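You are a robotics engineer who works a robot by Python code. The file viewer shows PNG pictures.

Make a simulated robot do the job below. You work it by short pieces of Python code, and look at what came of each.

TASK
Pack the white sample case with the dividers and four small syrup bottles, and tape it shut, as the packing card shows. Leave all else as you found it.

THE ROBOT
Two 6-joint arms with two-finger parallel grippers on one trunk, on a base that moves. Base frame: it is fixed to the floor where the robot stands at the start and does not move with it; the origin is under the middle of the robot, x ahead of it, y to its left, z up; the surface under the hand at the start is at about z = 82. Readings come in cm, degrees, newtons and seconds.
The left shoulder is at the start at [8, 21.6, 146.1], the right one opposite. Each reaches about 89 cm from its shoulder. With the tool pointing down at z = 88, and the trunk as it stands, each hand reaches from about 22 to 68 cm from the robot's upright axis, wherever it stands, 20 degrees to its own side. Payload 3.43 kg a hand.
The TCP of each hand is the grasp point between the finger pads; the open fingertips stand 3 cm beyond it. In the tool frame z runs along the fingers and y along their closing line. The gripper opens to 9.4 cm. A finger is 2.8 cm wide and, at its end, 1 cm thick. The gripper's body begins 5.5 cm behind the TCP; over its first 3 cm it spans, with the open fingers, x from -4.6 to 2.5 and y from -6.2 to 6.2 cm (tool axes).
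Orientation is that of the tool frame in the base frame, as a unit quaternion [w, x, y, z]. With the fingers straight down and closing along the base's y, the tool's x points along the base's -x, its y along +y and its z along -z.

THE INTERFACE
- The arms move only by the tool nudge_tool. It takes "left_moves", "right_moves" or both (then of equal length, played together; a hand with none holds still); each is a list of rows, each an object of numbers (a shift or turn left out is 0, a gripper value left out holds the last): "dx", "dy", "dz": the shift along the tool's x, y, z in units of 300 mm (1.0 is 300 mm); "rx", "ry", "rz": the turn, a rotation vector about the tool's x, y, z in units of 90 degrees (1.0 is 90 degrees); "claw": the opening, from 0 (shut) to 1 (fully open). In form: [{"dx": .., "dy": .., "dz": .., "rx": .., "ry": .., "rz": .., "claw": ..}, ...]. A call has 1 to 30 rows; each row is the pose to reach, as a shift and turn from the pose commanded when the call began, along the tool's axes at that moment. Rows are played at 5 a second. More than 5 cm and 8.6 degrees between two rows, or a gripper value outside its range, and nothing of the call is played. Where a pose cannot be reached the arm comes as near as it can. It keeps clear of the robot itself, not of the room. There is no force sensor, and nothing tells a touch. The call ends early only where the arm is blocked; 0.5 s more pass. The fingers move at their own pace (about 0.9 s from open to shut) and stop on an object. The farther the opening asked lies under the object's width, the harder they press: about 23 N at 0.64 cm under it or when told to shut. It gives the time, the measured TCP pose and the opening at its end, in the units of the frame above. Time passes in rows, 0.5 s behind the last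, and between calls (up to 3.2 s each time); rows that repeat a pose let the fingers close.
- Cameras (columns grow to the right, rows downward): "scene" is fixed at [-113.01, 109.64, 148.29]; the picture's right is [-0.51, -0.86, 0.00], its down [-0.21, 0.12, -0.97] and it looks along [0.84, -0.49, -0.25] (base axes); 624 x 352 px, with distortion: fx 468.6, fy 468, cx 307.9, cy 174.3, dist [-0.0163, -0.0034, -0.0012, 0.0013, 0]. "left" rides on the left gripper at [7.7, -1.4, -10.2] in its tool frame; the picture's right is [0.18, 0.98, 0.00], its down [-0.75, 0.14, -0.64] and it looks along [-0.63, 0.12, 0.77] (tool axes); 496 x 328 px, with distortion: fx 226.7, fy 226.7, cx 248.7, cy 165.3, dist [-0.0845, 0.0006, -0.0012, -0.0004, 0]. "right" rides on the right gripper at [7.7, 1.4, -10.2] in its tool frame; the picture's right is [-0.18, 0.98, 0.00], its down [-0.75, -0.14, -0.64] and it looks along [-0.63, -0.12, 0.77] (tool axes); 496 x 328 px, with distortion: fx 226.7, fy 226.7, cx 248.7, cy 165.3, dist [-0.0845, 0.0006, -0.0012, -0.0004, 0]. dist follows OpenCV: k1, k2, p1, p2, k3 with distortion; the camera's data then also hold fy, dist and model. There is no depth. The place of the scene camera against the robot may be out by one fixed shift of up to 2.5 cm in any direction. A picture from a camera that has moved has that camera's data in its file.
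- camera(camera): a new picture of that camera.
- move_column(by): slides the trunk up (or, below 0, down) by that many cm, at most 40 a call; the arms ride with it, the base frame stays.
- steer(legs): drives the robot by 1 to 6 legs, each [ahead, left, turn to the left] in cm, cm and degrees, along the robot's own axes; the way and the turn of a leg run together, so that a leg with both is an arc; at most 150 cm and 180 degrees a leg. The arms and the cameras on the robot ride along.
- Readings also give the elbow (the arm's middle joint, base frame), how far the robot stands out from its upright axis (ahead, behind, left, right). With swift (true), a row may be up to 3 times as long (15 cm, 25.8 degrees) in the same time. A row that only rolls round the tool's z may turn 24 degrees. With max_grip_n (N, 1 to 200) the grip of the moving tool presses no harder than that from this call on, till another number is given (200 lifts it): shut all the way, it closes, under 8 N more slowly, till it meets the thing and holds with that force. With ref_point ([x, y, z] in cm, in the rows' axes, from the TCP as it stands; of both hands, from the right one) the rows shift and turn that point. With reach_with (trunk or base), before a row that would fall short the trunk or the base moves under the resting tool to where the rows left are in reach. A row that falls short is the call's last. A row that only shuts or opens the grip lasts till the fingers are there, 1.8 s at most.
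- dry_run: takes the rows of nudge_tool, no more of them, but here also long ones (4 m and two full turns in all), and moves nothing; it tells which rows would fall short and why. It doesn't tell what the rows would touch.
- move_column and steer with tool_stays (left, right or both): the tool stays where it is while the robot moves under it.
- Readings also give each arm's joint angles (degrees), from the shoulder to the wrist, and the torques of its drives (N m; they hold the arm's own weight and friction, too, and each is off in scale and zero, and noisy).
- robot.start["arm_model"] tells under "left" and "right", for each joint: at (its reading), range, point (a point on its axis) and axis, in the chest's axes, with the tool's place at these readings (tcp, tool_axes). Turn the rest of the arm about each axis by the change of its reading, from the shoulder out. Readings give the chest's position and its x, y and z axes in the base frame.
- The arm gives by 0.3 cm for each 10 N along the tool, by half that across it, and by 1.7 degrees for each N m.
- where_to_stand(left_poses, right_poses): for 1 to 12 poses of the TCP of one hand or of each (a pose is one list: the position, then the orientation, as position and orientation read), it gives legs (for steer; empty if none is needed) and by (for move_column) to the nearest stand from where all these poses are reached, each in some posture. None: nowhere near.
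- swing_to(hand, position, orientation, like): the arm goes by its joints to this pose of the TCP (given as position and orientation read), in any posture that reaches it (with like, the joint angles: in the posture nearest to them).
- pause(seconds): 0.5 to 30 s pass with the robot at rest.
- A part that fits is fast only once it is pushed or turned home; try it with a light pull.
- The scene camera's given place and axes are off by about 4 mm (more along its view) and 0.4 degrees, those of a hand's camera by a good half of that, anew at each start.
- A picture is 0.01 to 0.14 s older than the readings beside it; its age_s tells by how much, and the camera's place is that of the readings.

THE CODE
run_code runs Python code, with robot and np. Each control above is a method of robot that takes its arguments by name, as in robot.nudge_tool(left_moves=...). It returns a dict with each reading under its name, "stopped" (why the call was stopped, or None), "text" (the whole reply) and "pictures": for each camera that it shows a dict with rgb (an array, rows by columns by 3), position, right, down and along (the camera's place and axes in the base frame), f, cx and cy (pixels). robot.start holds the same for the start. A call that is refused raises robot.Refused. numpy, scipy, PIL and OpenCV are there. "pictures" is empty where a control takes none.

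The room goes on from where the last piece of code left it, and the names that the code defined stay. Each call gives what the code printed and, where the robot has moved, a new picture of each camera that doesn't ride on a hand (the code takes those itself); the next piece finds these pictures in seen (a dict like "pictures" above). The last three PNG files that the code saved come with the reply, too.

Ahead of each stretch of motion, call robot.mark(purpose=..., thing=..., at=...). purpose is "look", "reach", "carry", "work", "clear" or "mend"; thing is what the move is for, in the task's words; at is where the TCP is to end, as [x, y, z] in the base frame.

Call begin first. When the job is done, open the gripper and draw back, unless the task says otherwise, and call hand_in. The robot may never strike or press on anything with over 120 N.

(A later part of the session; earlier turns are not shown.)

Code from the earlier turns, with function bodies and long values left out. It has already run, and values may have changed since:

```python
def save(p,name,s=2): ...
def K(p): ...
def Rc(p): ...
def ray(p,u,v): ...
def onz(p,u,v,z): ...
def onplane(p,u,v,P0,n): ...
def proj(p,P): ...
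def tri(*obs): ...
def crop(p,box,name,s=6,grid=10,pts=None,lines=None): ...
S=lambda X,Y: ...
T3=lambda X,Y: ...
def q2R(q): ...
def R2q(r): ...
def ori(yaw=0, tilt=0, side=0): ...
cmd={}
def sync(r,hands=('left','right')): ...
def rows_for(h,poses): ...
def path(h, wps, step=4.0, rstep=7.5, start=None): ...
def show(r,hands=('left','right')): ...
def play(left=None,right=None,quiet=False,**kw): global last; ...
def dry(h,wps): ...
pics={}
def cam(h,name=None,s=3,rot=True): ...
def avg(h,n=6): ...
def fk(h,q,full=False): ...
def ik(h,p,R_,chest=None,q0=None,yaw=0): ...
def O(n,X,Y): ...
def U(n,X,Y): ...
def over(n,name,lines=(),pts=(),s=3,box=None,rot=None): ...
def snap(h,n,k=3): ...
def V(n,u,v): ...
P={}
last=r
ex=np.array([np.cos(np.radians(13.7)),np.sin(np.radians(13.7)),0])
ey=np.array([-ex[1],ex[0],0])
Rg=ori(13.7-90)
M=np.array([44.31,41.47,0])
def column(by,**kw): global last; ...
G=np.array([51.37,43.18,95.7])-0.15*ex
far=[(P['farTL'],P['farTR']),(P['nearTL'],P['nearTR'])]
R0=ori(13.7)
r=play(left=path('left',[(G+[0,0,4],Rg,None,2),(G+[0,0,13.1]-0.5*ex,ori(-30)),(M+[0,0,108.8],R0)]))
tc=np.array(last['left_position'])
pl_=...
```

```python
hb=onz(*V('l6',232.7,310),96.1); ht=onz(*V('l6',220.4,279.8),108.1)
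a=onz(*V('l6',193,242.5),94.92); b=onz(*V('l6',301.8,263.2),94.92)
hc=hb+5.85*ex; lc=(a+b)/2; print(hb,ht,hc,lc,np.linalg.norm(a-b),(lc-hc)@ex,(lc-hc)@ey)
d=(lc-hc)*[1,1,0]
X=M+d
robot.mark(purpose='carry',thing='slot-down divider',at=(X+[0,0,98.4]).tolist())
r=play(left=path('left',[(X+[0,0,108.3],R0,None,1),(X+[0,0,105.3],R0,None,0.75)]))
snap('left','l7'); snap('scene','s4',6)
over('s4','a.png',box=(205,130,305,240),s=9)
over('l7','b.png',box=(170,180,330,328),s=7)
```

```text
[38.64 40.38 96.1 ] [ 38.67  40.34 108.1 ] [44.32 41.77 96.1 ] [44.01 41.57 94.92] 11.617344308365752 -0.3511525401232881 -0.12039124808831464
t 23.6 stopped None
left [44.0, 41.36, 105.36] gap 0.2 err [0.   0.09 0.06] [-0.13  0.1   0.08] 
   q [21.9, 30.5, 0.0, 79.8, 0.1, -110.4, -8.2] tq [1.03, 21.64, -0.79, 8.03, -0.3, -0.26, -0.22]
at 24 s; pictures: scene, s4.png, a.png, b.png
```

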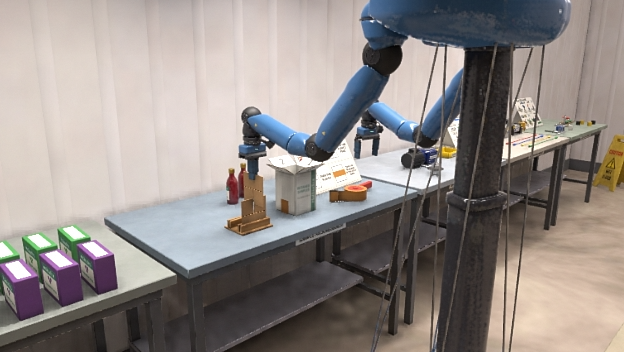

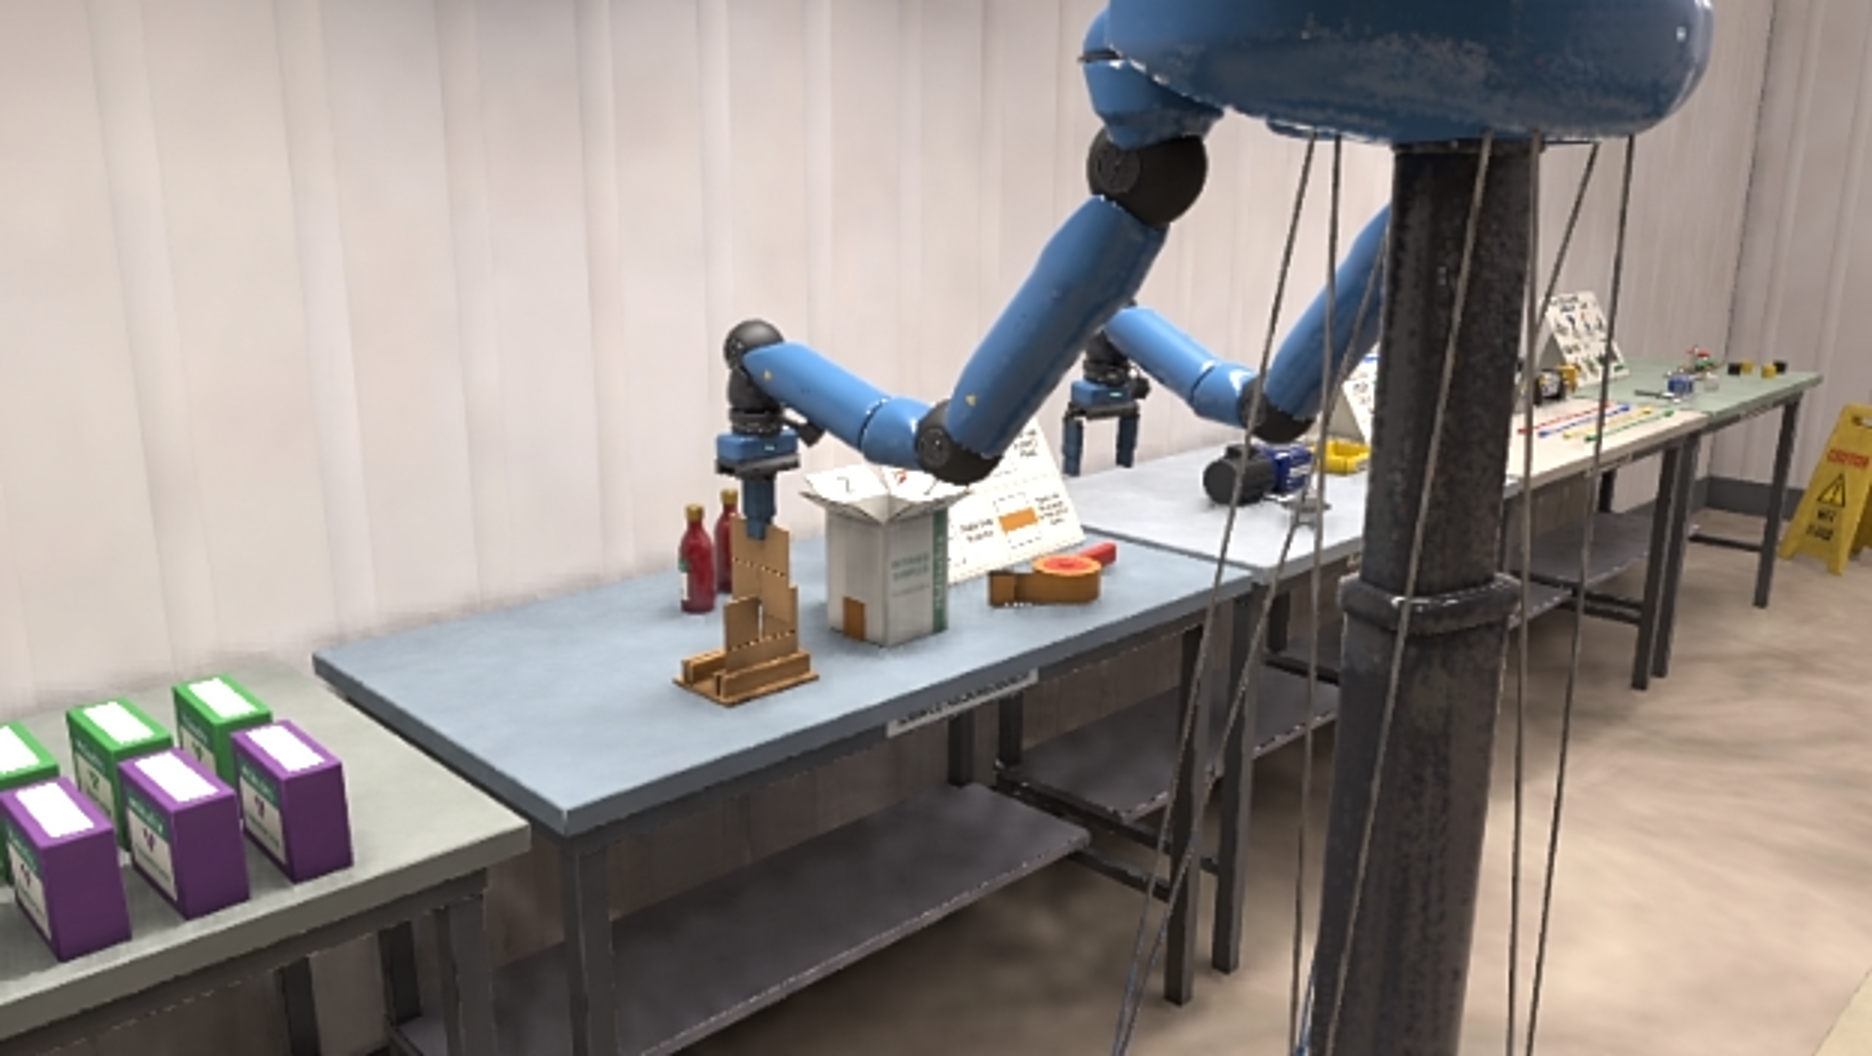

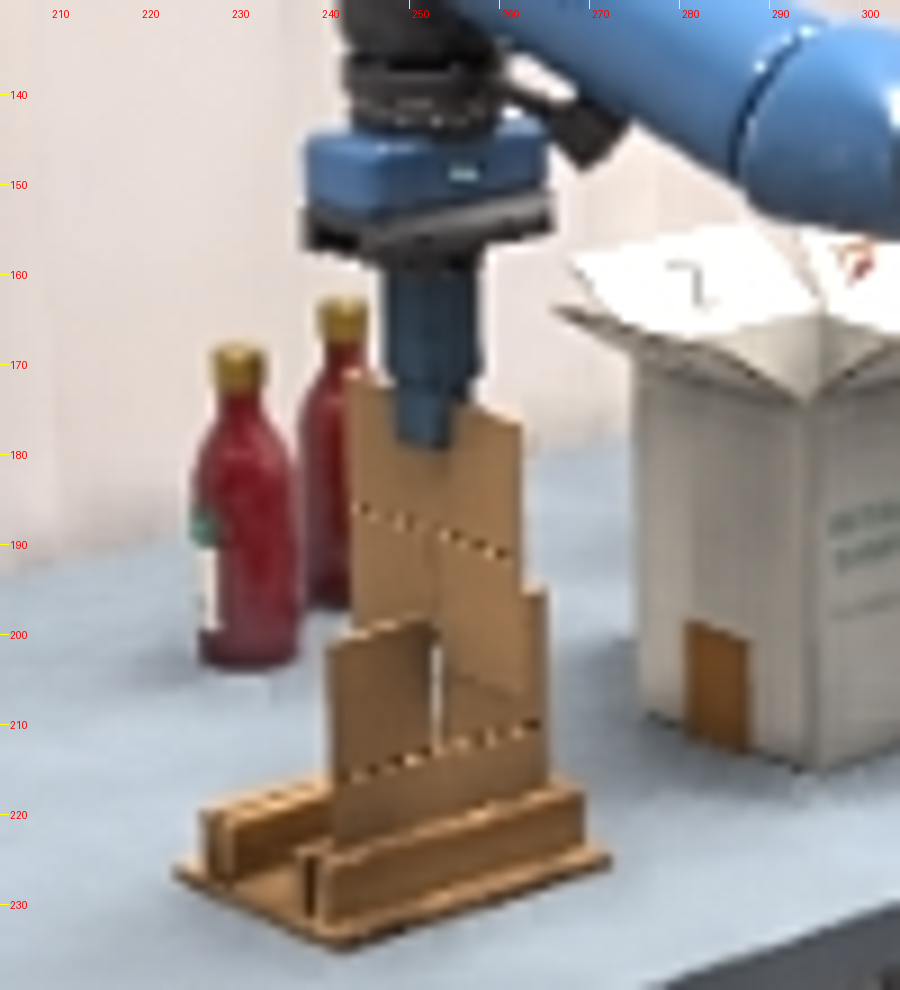

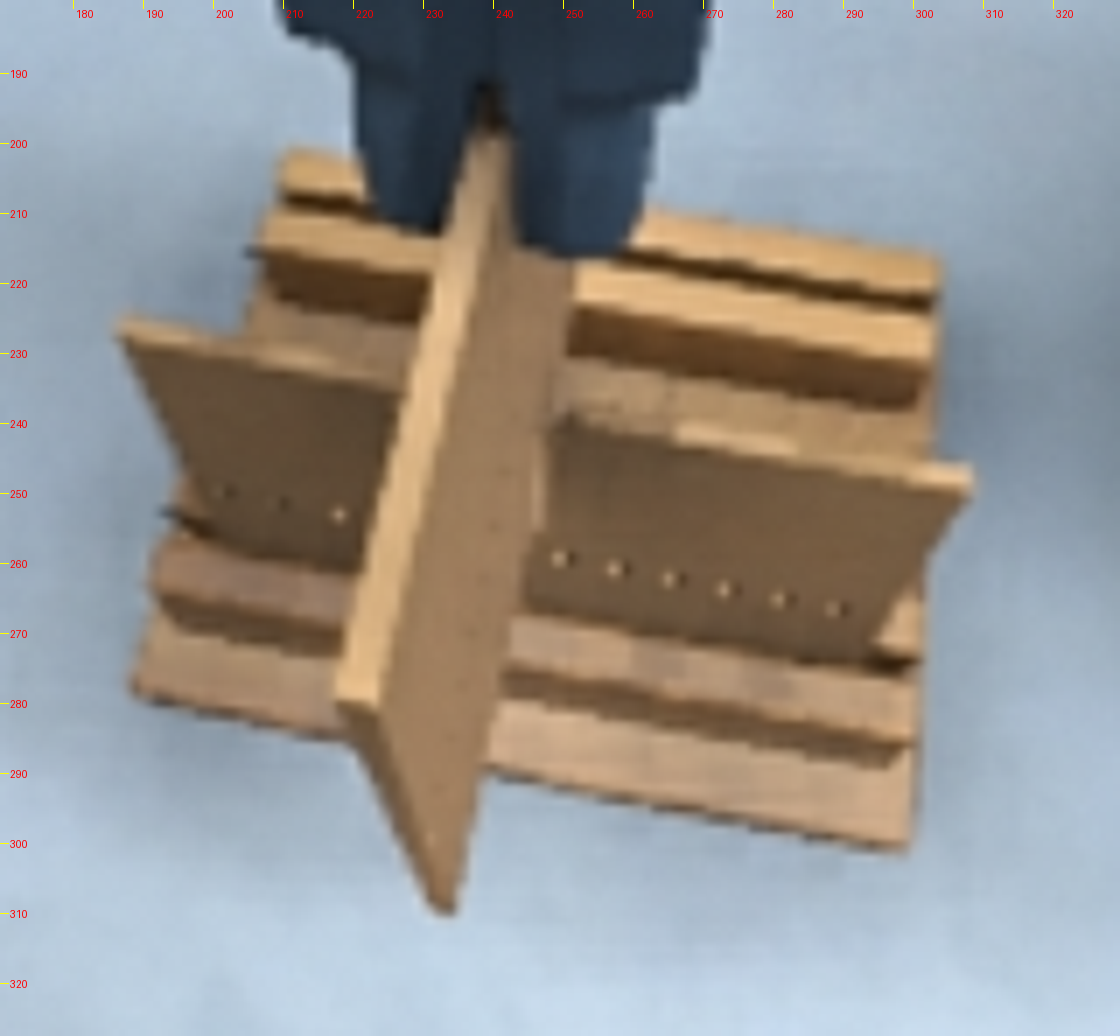

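```python
r=play(left=path('left',[(X+[0,0,102.3],R0,None,1.5),(X+[0,0,100.5],R0,None,0.6),(X+[0,0,98.5],R0,None,1)]))
snap('left','l8'); snap('scene','s5',6)
over('s5','a.png',box=(205,130,305,240),s=9)
over('l8','b.png',box=(150,150,350,328),s=6)
import os
for f in ('s5.png',): os.remove(f)
```

```text
t 25.4 stopped None
left [44.14, 41.32, 98.5] gap 0.2 err [0.14 0.05 0.  ] [0.   0.   0.08] 
   q [21.9, 29.1, 0.0, 69.8, 0.0, -99.0, -8.2] tq [-0.05, 19.82, -0.89, 7.24, -0.34, -0.25, -0.13]
at 25 s; pictures: scene, l8.png, a.png, b.png
```

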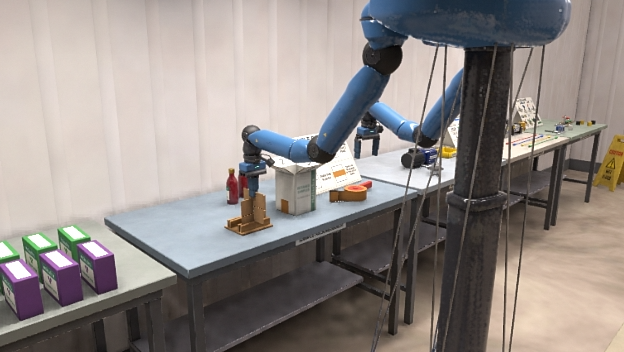

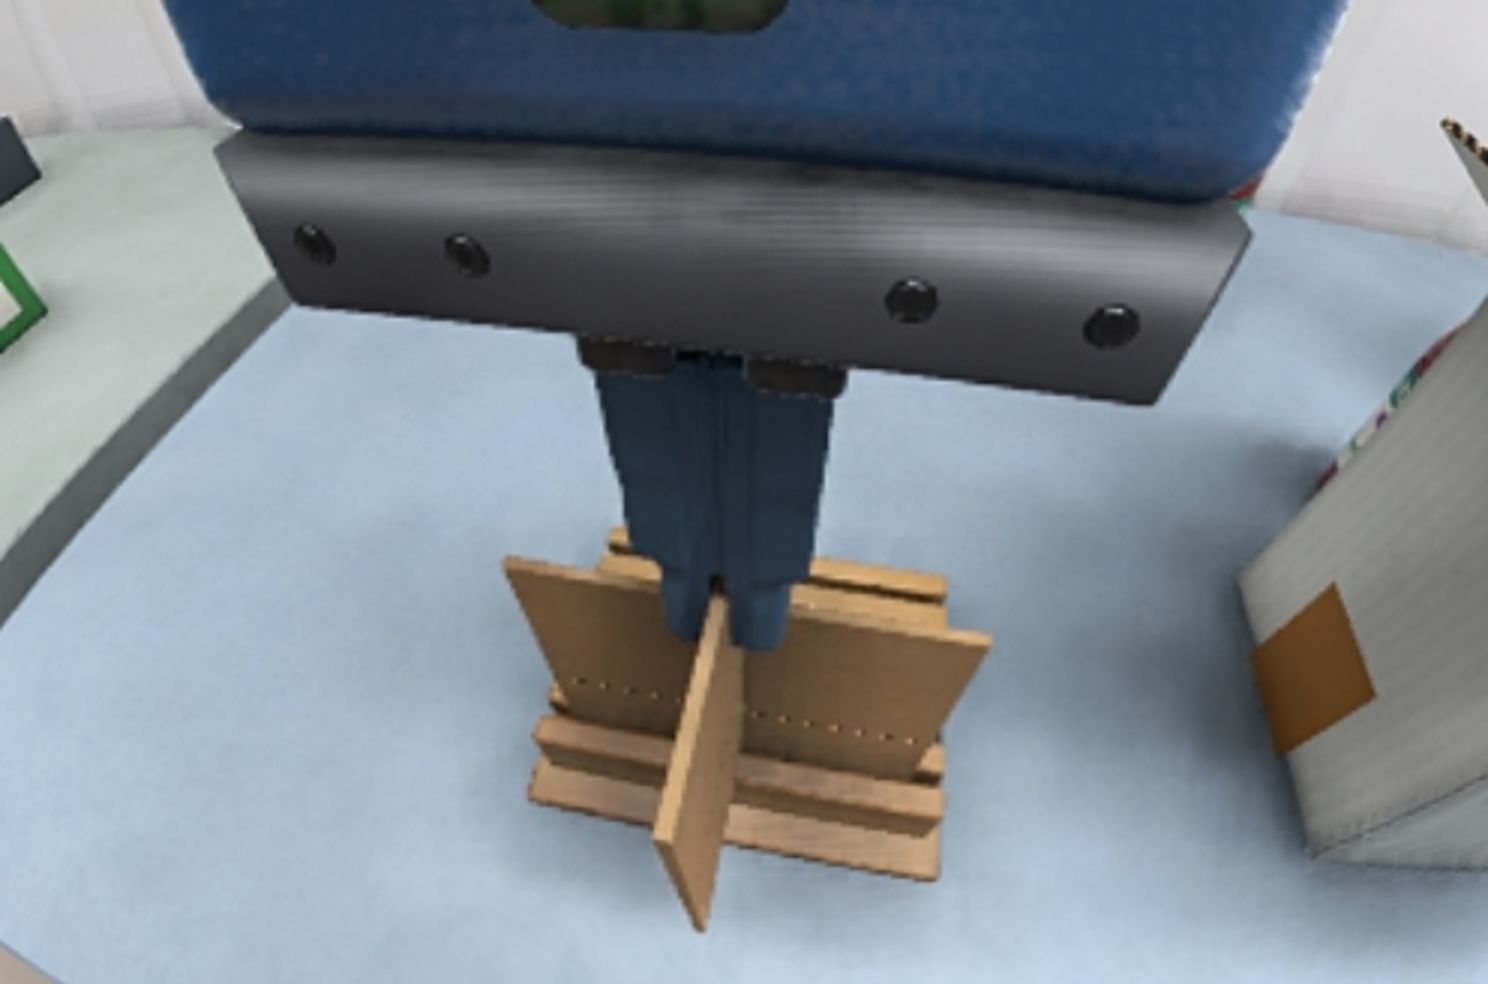

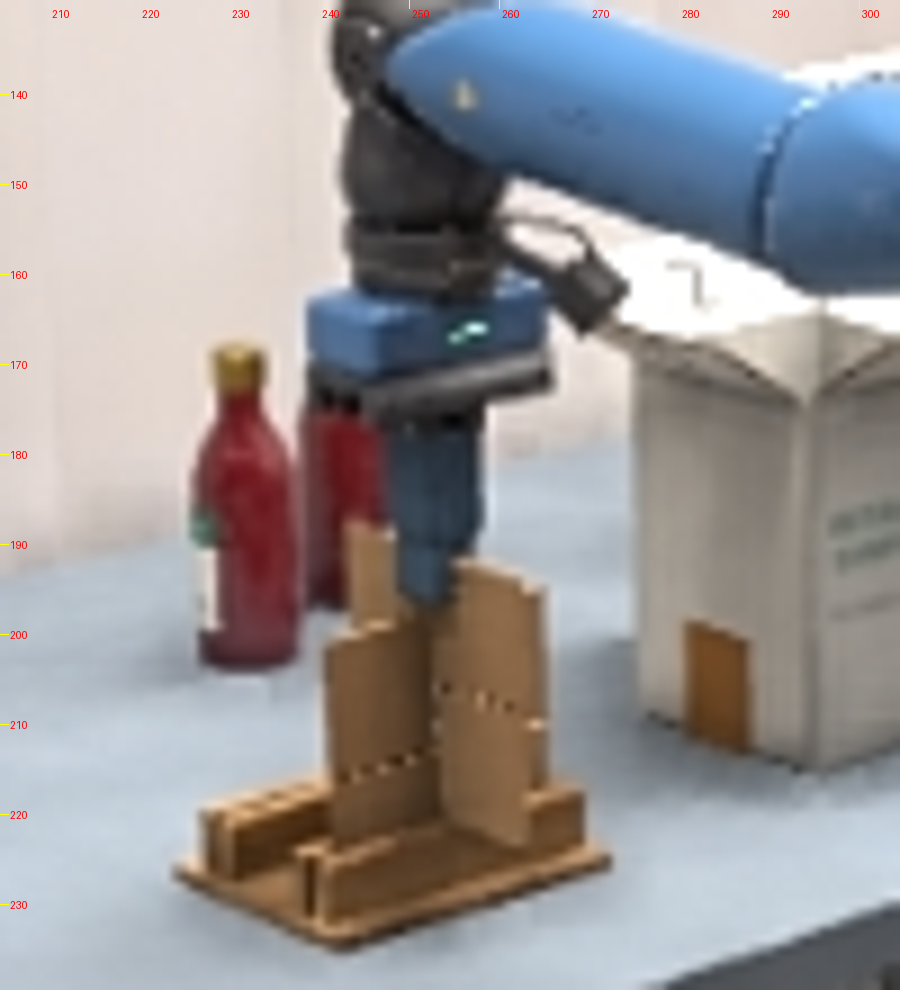

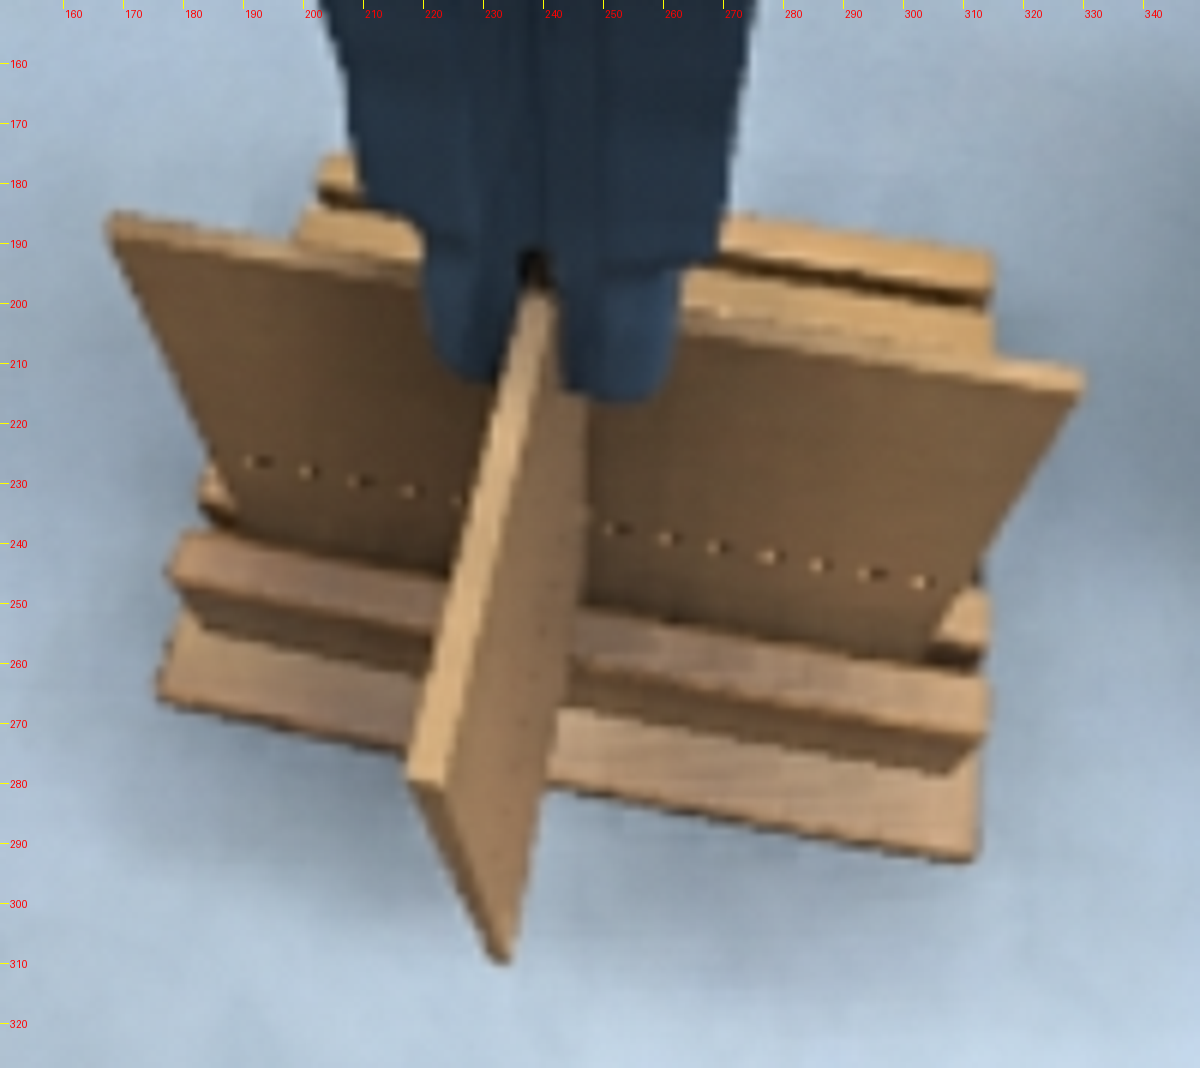

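```python
robot.mark(purpose='clear',thing='slot-down divider',at=(X+[0,0,101.5]).tolist())
r=play(left=[(X+[0,0,98.3],R0,None),(X+[0,0,98.3],R0,0.28)]+path('left',[(X+[0,0,101.6],R0,0.28,2)],start=(X+[0,0,98.3],R0)),quiet=True)
G2=X+2.8*ey+0.1*ex+[0,0,95.9]
robot.mark(purpose='reach',thing='crossed dividers',at=G2.tolist())
r=play(left=path('left',[(G2+[0,0,5.7],Rg,0.28)],rstep=15))
snap('left','l9')
tc=np.array(r['left_position'])
over('l9','a.png',[(tc,tc-[0,0,9],(255,0,0))],box=(150,130,350,328),s=6)
```

```text
Traceback (most recent call last):
  File "code20", line 6, in <module>
    r=play(left=path('left',[(G2+[0,0,5.7],Rg,0.28)],rstep=15))
  File "code3", line 45, in play
    r=robot.nudge_tool(**a,**kw); last=r
Refused: row 1 steps farther than a row can; nothing moved
at 27 s; pictures: scene
```

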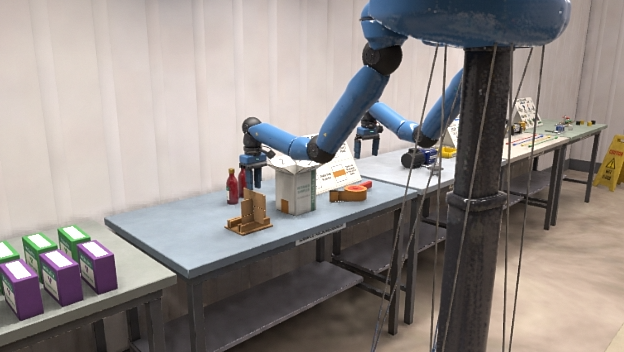

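```python
r=play(left=path('left',[(G2+[0,0,5.7],Rg,0.28)],rstep=8.3))
snap('left','l9')
tc=np.array(r['left_position'])
over('l9','a.png',[(tc,tc-[0,0,9],(255,0,0))],box=(150,130,350,328),s=6)
```

```text
t 29.6 stopped None
left [43.43, 43.88, 101.7] gap 2.59 err [-0.   -0.13  0.1 ] [ 0.02 -0.16  0.11] 
   q [24.8, 30.2, 0.0, 73.5, 0.0, -103.6, -101.1] tq [1.23, 22.65, -0.84, 7.55, -0.37, -0.15, -0.23]
at 30 s; pictures: scene, l9.png, a.png
```

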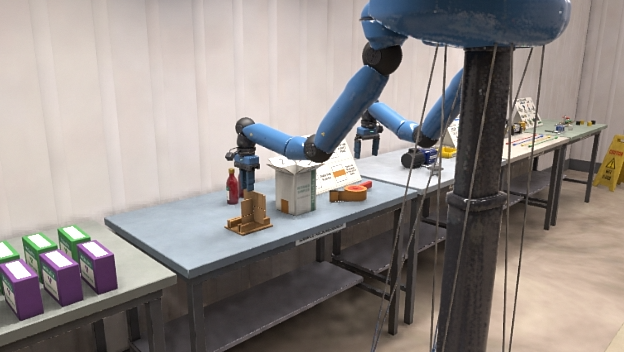

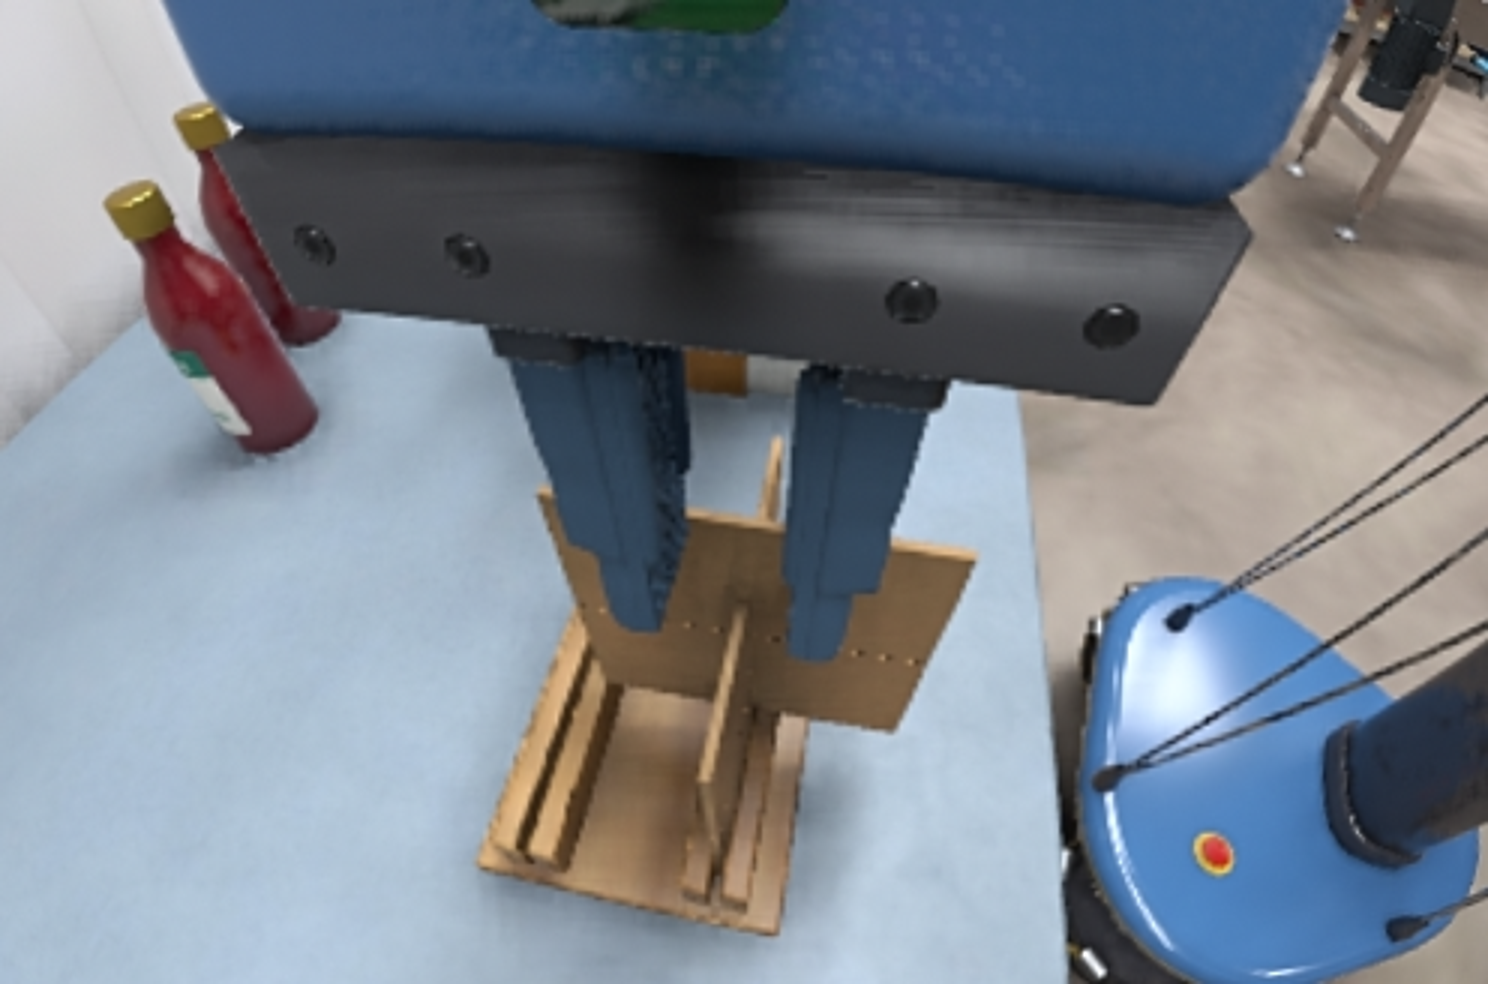

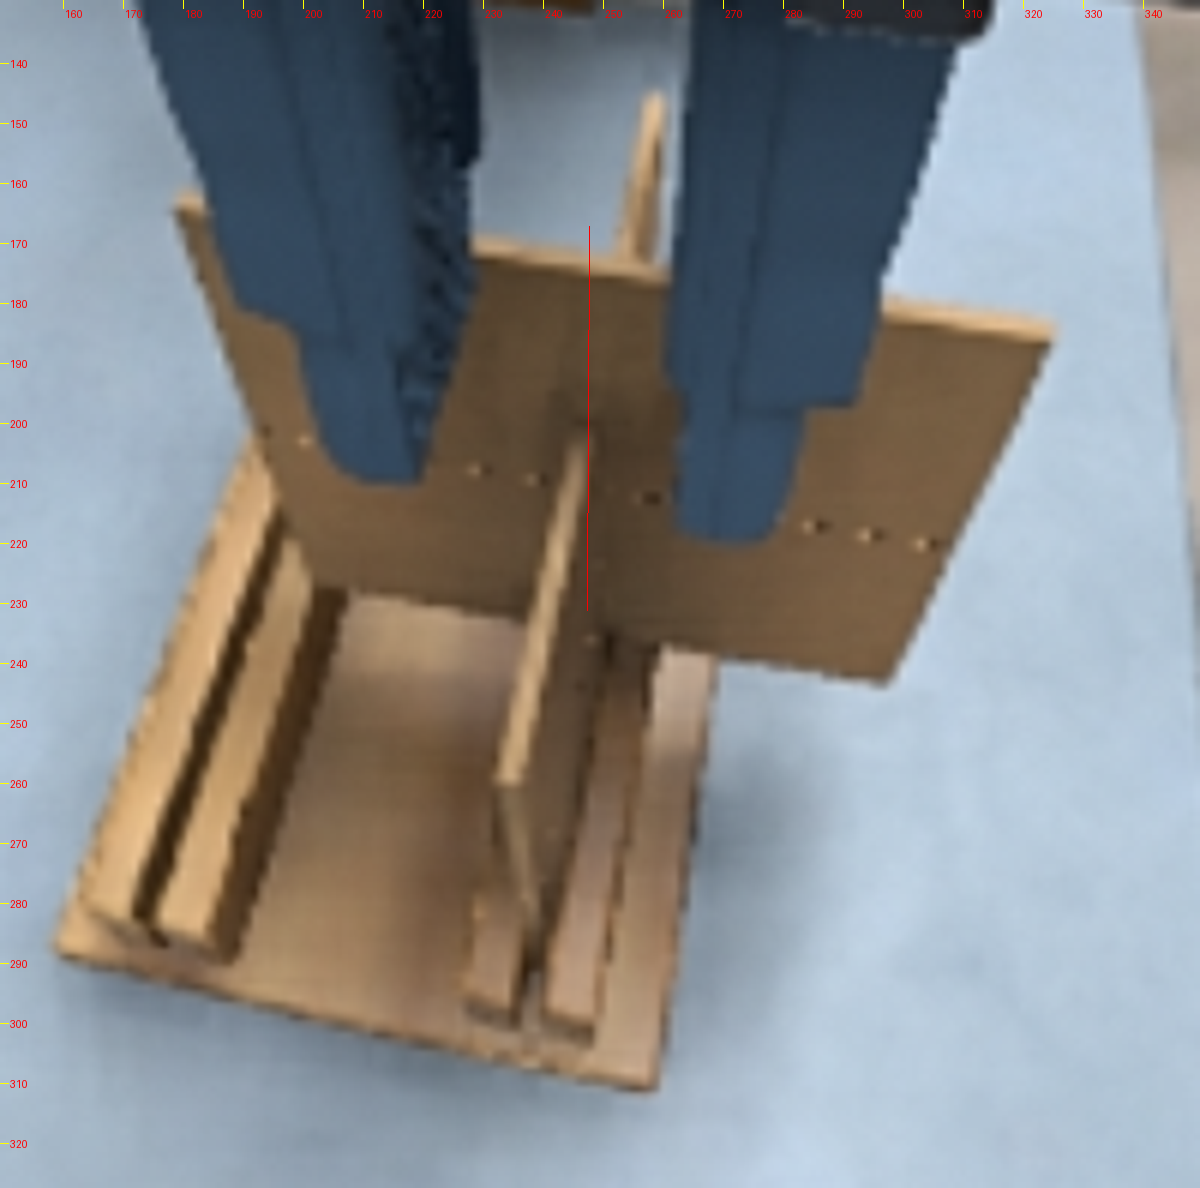

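```python
G2=G2+0.15*ex
r=play(left=path('left',[(G2,Rg,0.28,2)])+[(G2,Rg,0.0)],quiet=True)
robot.mark(purpose='carry',thing='crossed dividers',at=[56.4,18.6,95.9])
r=play(left=path('left',[(G2+[0,0,3],Rg,None,1),(G2+[0,0,7],Rg,None,2)]))
snap('left','l10'); pics['s6']=avg('scene',6)
over('s6','a.png',box=(205,130,305,240),s=9)
over('l10','b.png',box=(130,110,370,328),s=5)
```

```text
t 32.8 stopped None
left [43.71, 43.9, 102.92] gap 0.2 err [ 0.13 -0.15  0.02] [0.   0.   0.11] 
   q [24.7, 30.9, 0.0, 74.6, 0.0, -105.5, -101.0] tq [0.65, 22.52, -0.82, 7.6, -0.31, -0.16, -0.16]
at 33 s; pictures: scene, l10.png, a.png, b.png
```

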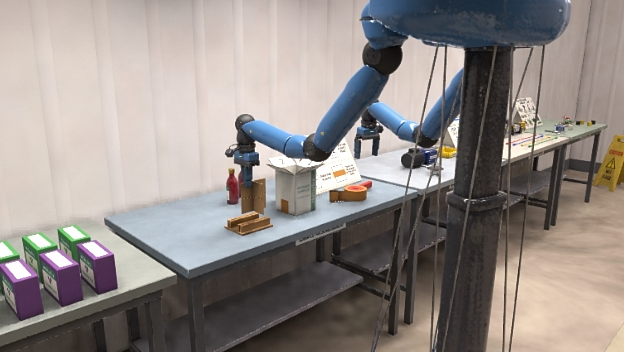

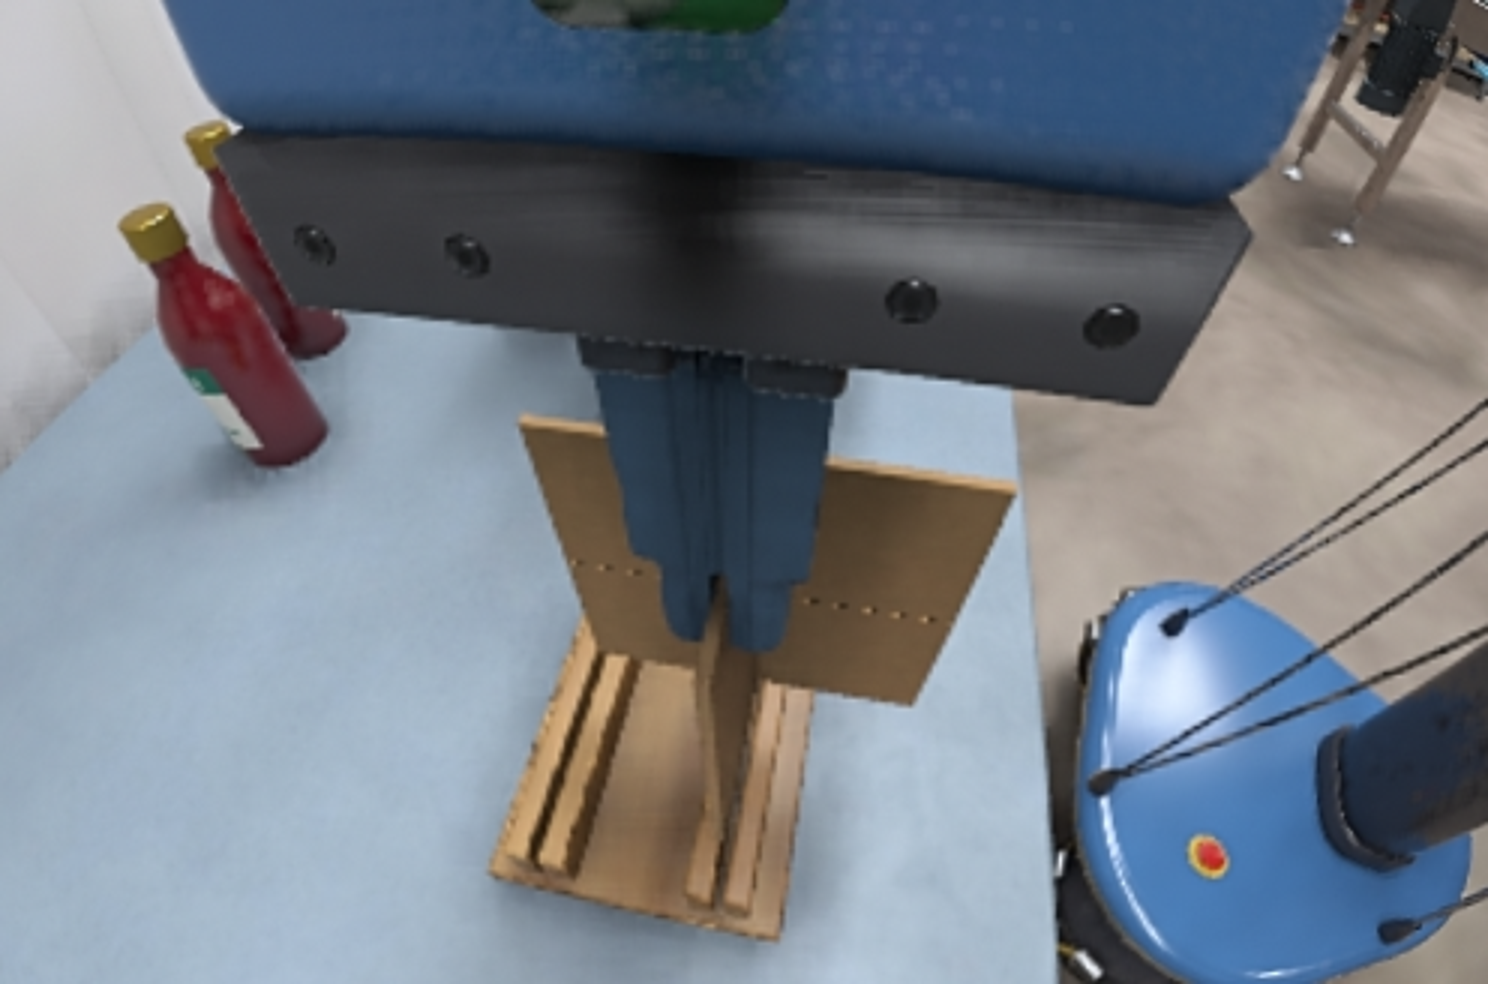

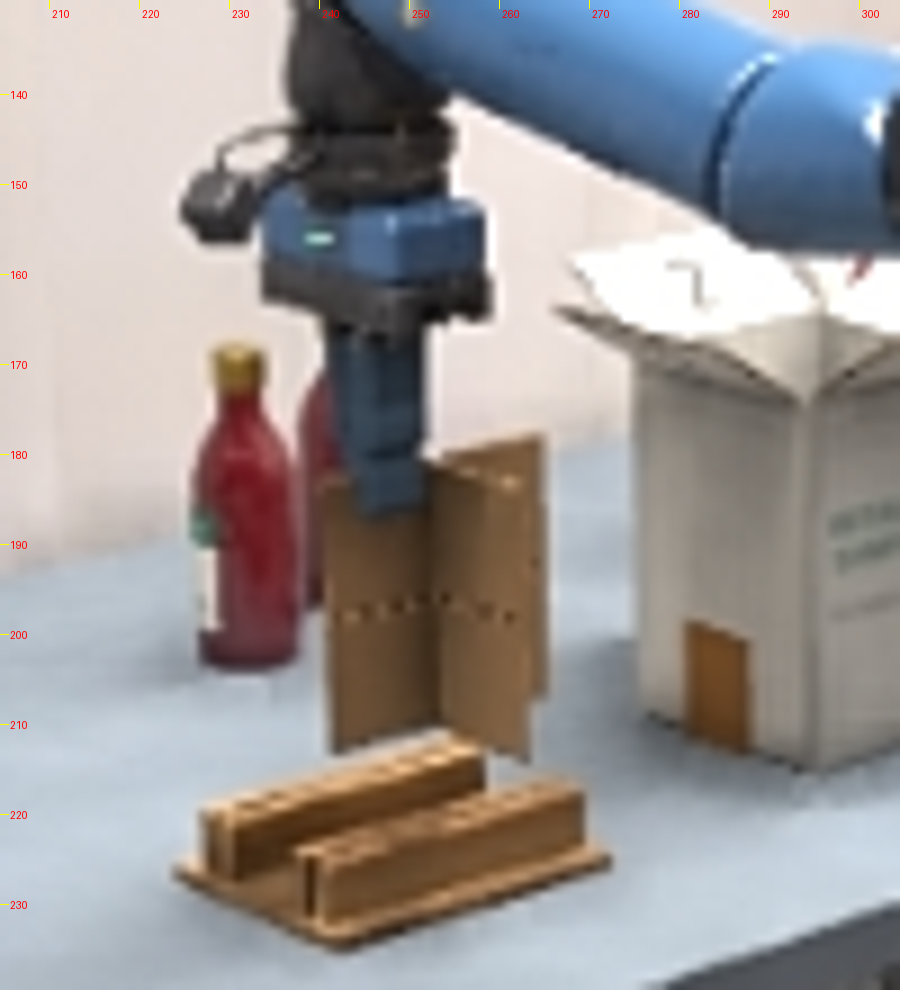

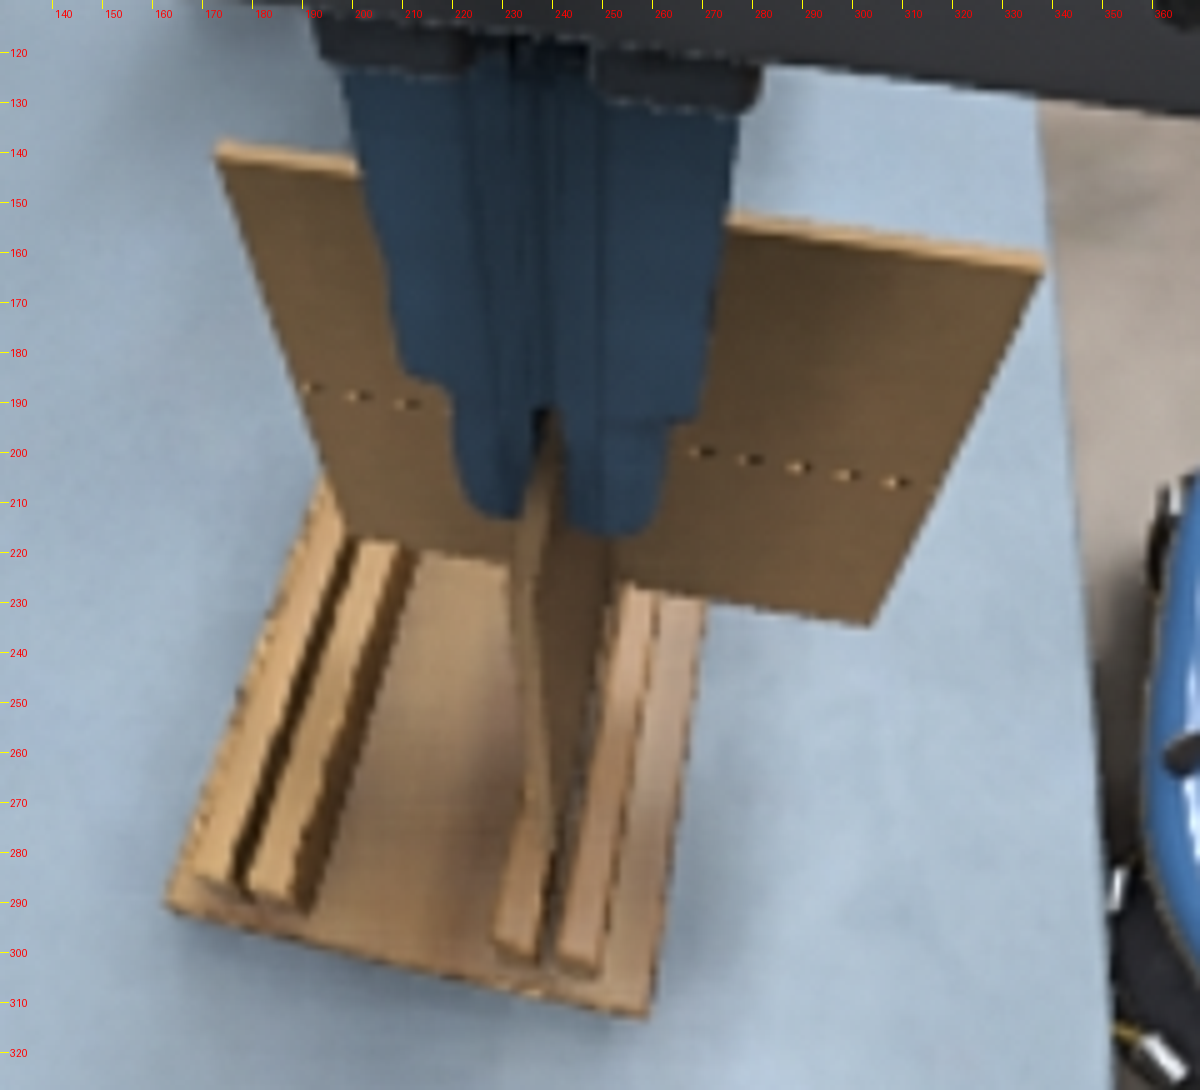

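```python
BC=np.array([57.22,15.66,0]); T=BC+2.8*ey
wps=[([55.5,41,117],Rg),([57.2,30,118.2],Rg),(T+[0,0,117.6],Rg),(T+[0,0,115],Rg,None,2)]
pp=path('left',wps,step=3.5)
print([round(ik('left',p_,R_)[1],2) for p_,R_,c in pp])
r=play(left=pp)
snap('left','l11'); pics['s7']=avg('scene',6)
over('s7','a.png',box=(245,100,345,220),s=8)
over('l11','b.png',box=(130,110,370,328),s=5)
```

```text
[np.float64(0.0), np.float64(0.0), np.float64(0.0), np.float64(0.0), np.float64(0.0), np.float64(0.0), np.float64(0.0), np.float64(0.0), np.float64(0.0), np.float64(0.0), np.float64(0.0), np.float64(0.0), np.float64(0.0), np.float64(0.0), np.float64(0.0), np.float64(0.0)]
t 36.5 stopped None
left [56.64, 18.18, 115.04] gap 0.2 err [ 0.08 -0.2   0.04] [0.   0.   0.11] 
   q [-3.1, 50.9, 0.0, 59.9, 0.0, -110.8, -73.2] tq [0.56, 27.8, -0.9, 8.13, -0.35, -0.33, -0.2]
at 37 s; pictures: scene, l11.png, a.png, b.png
```

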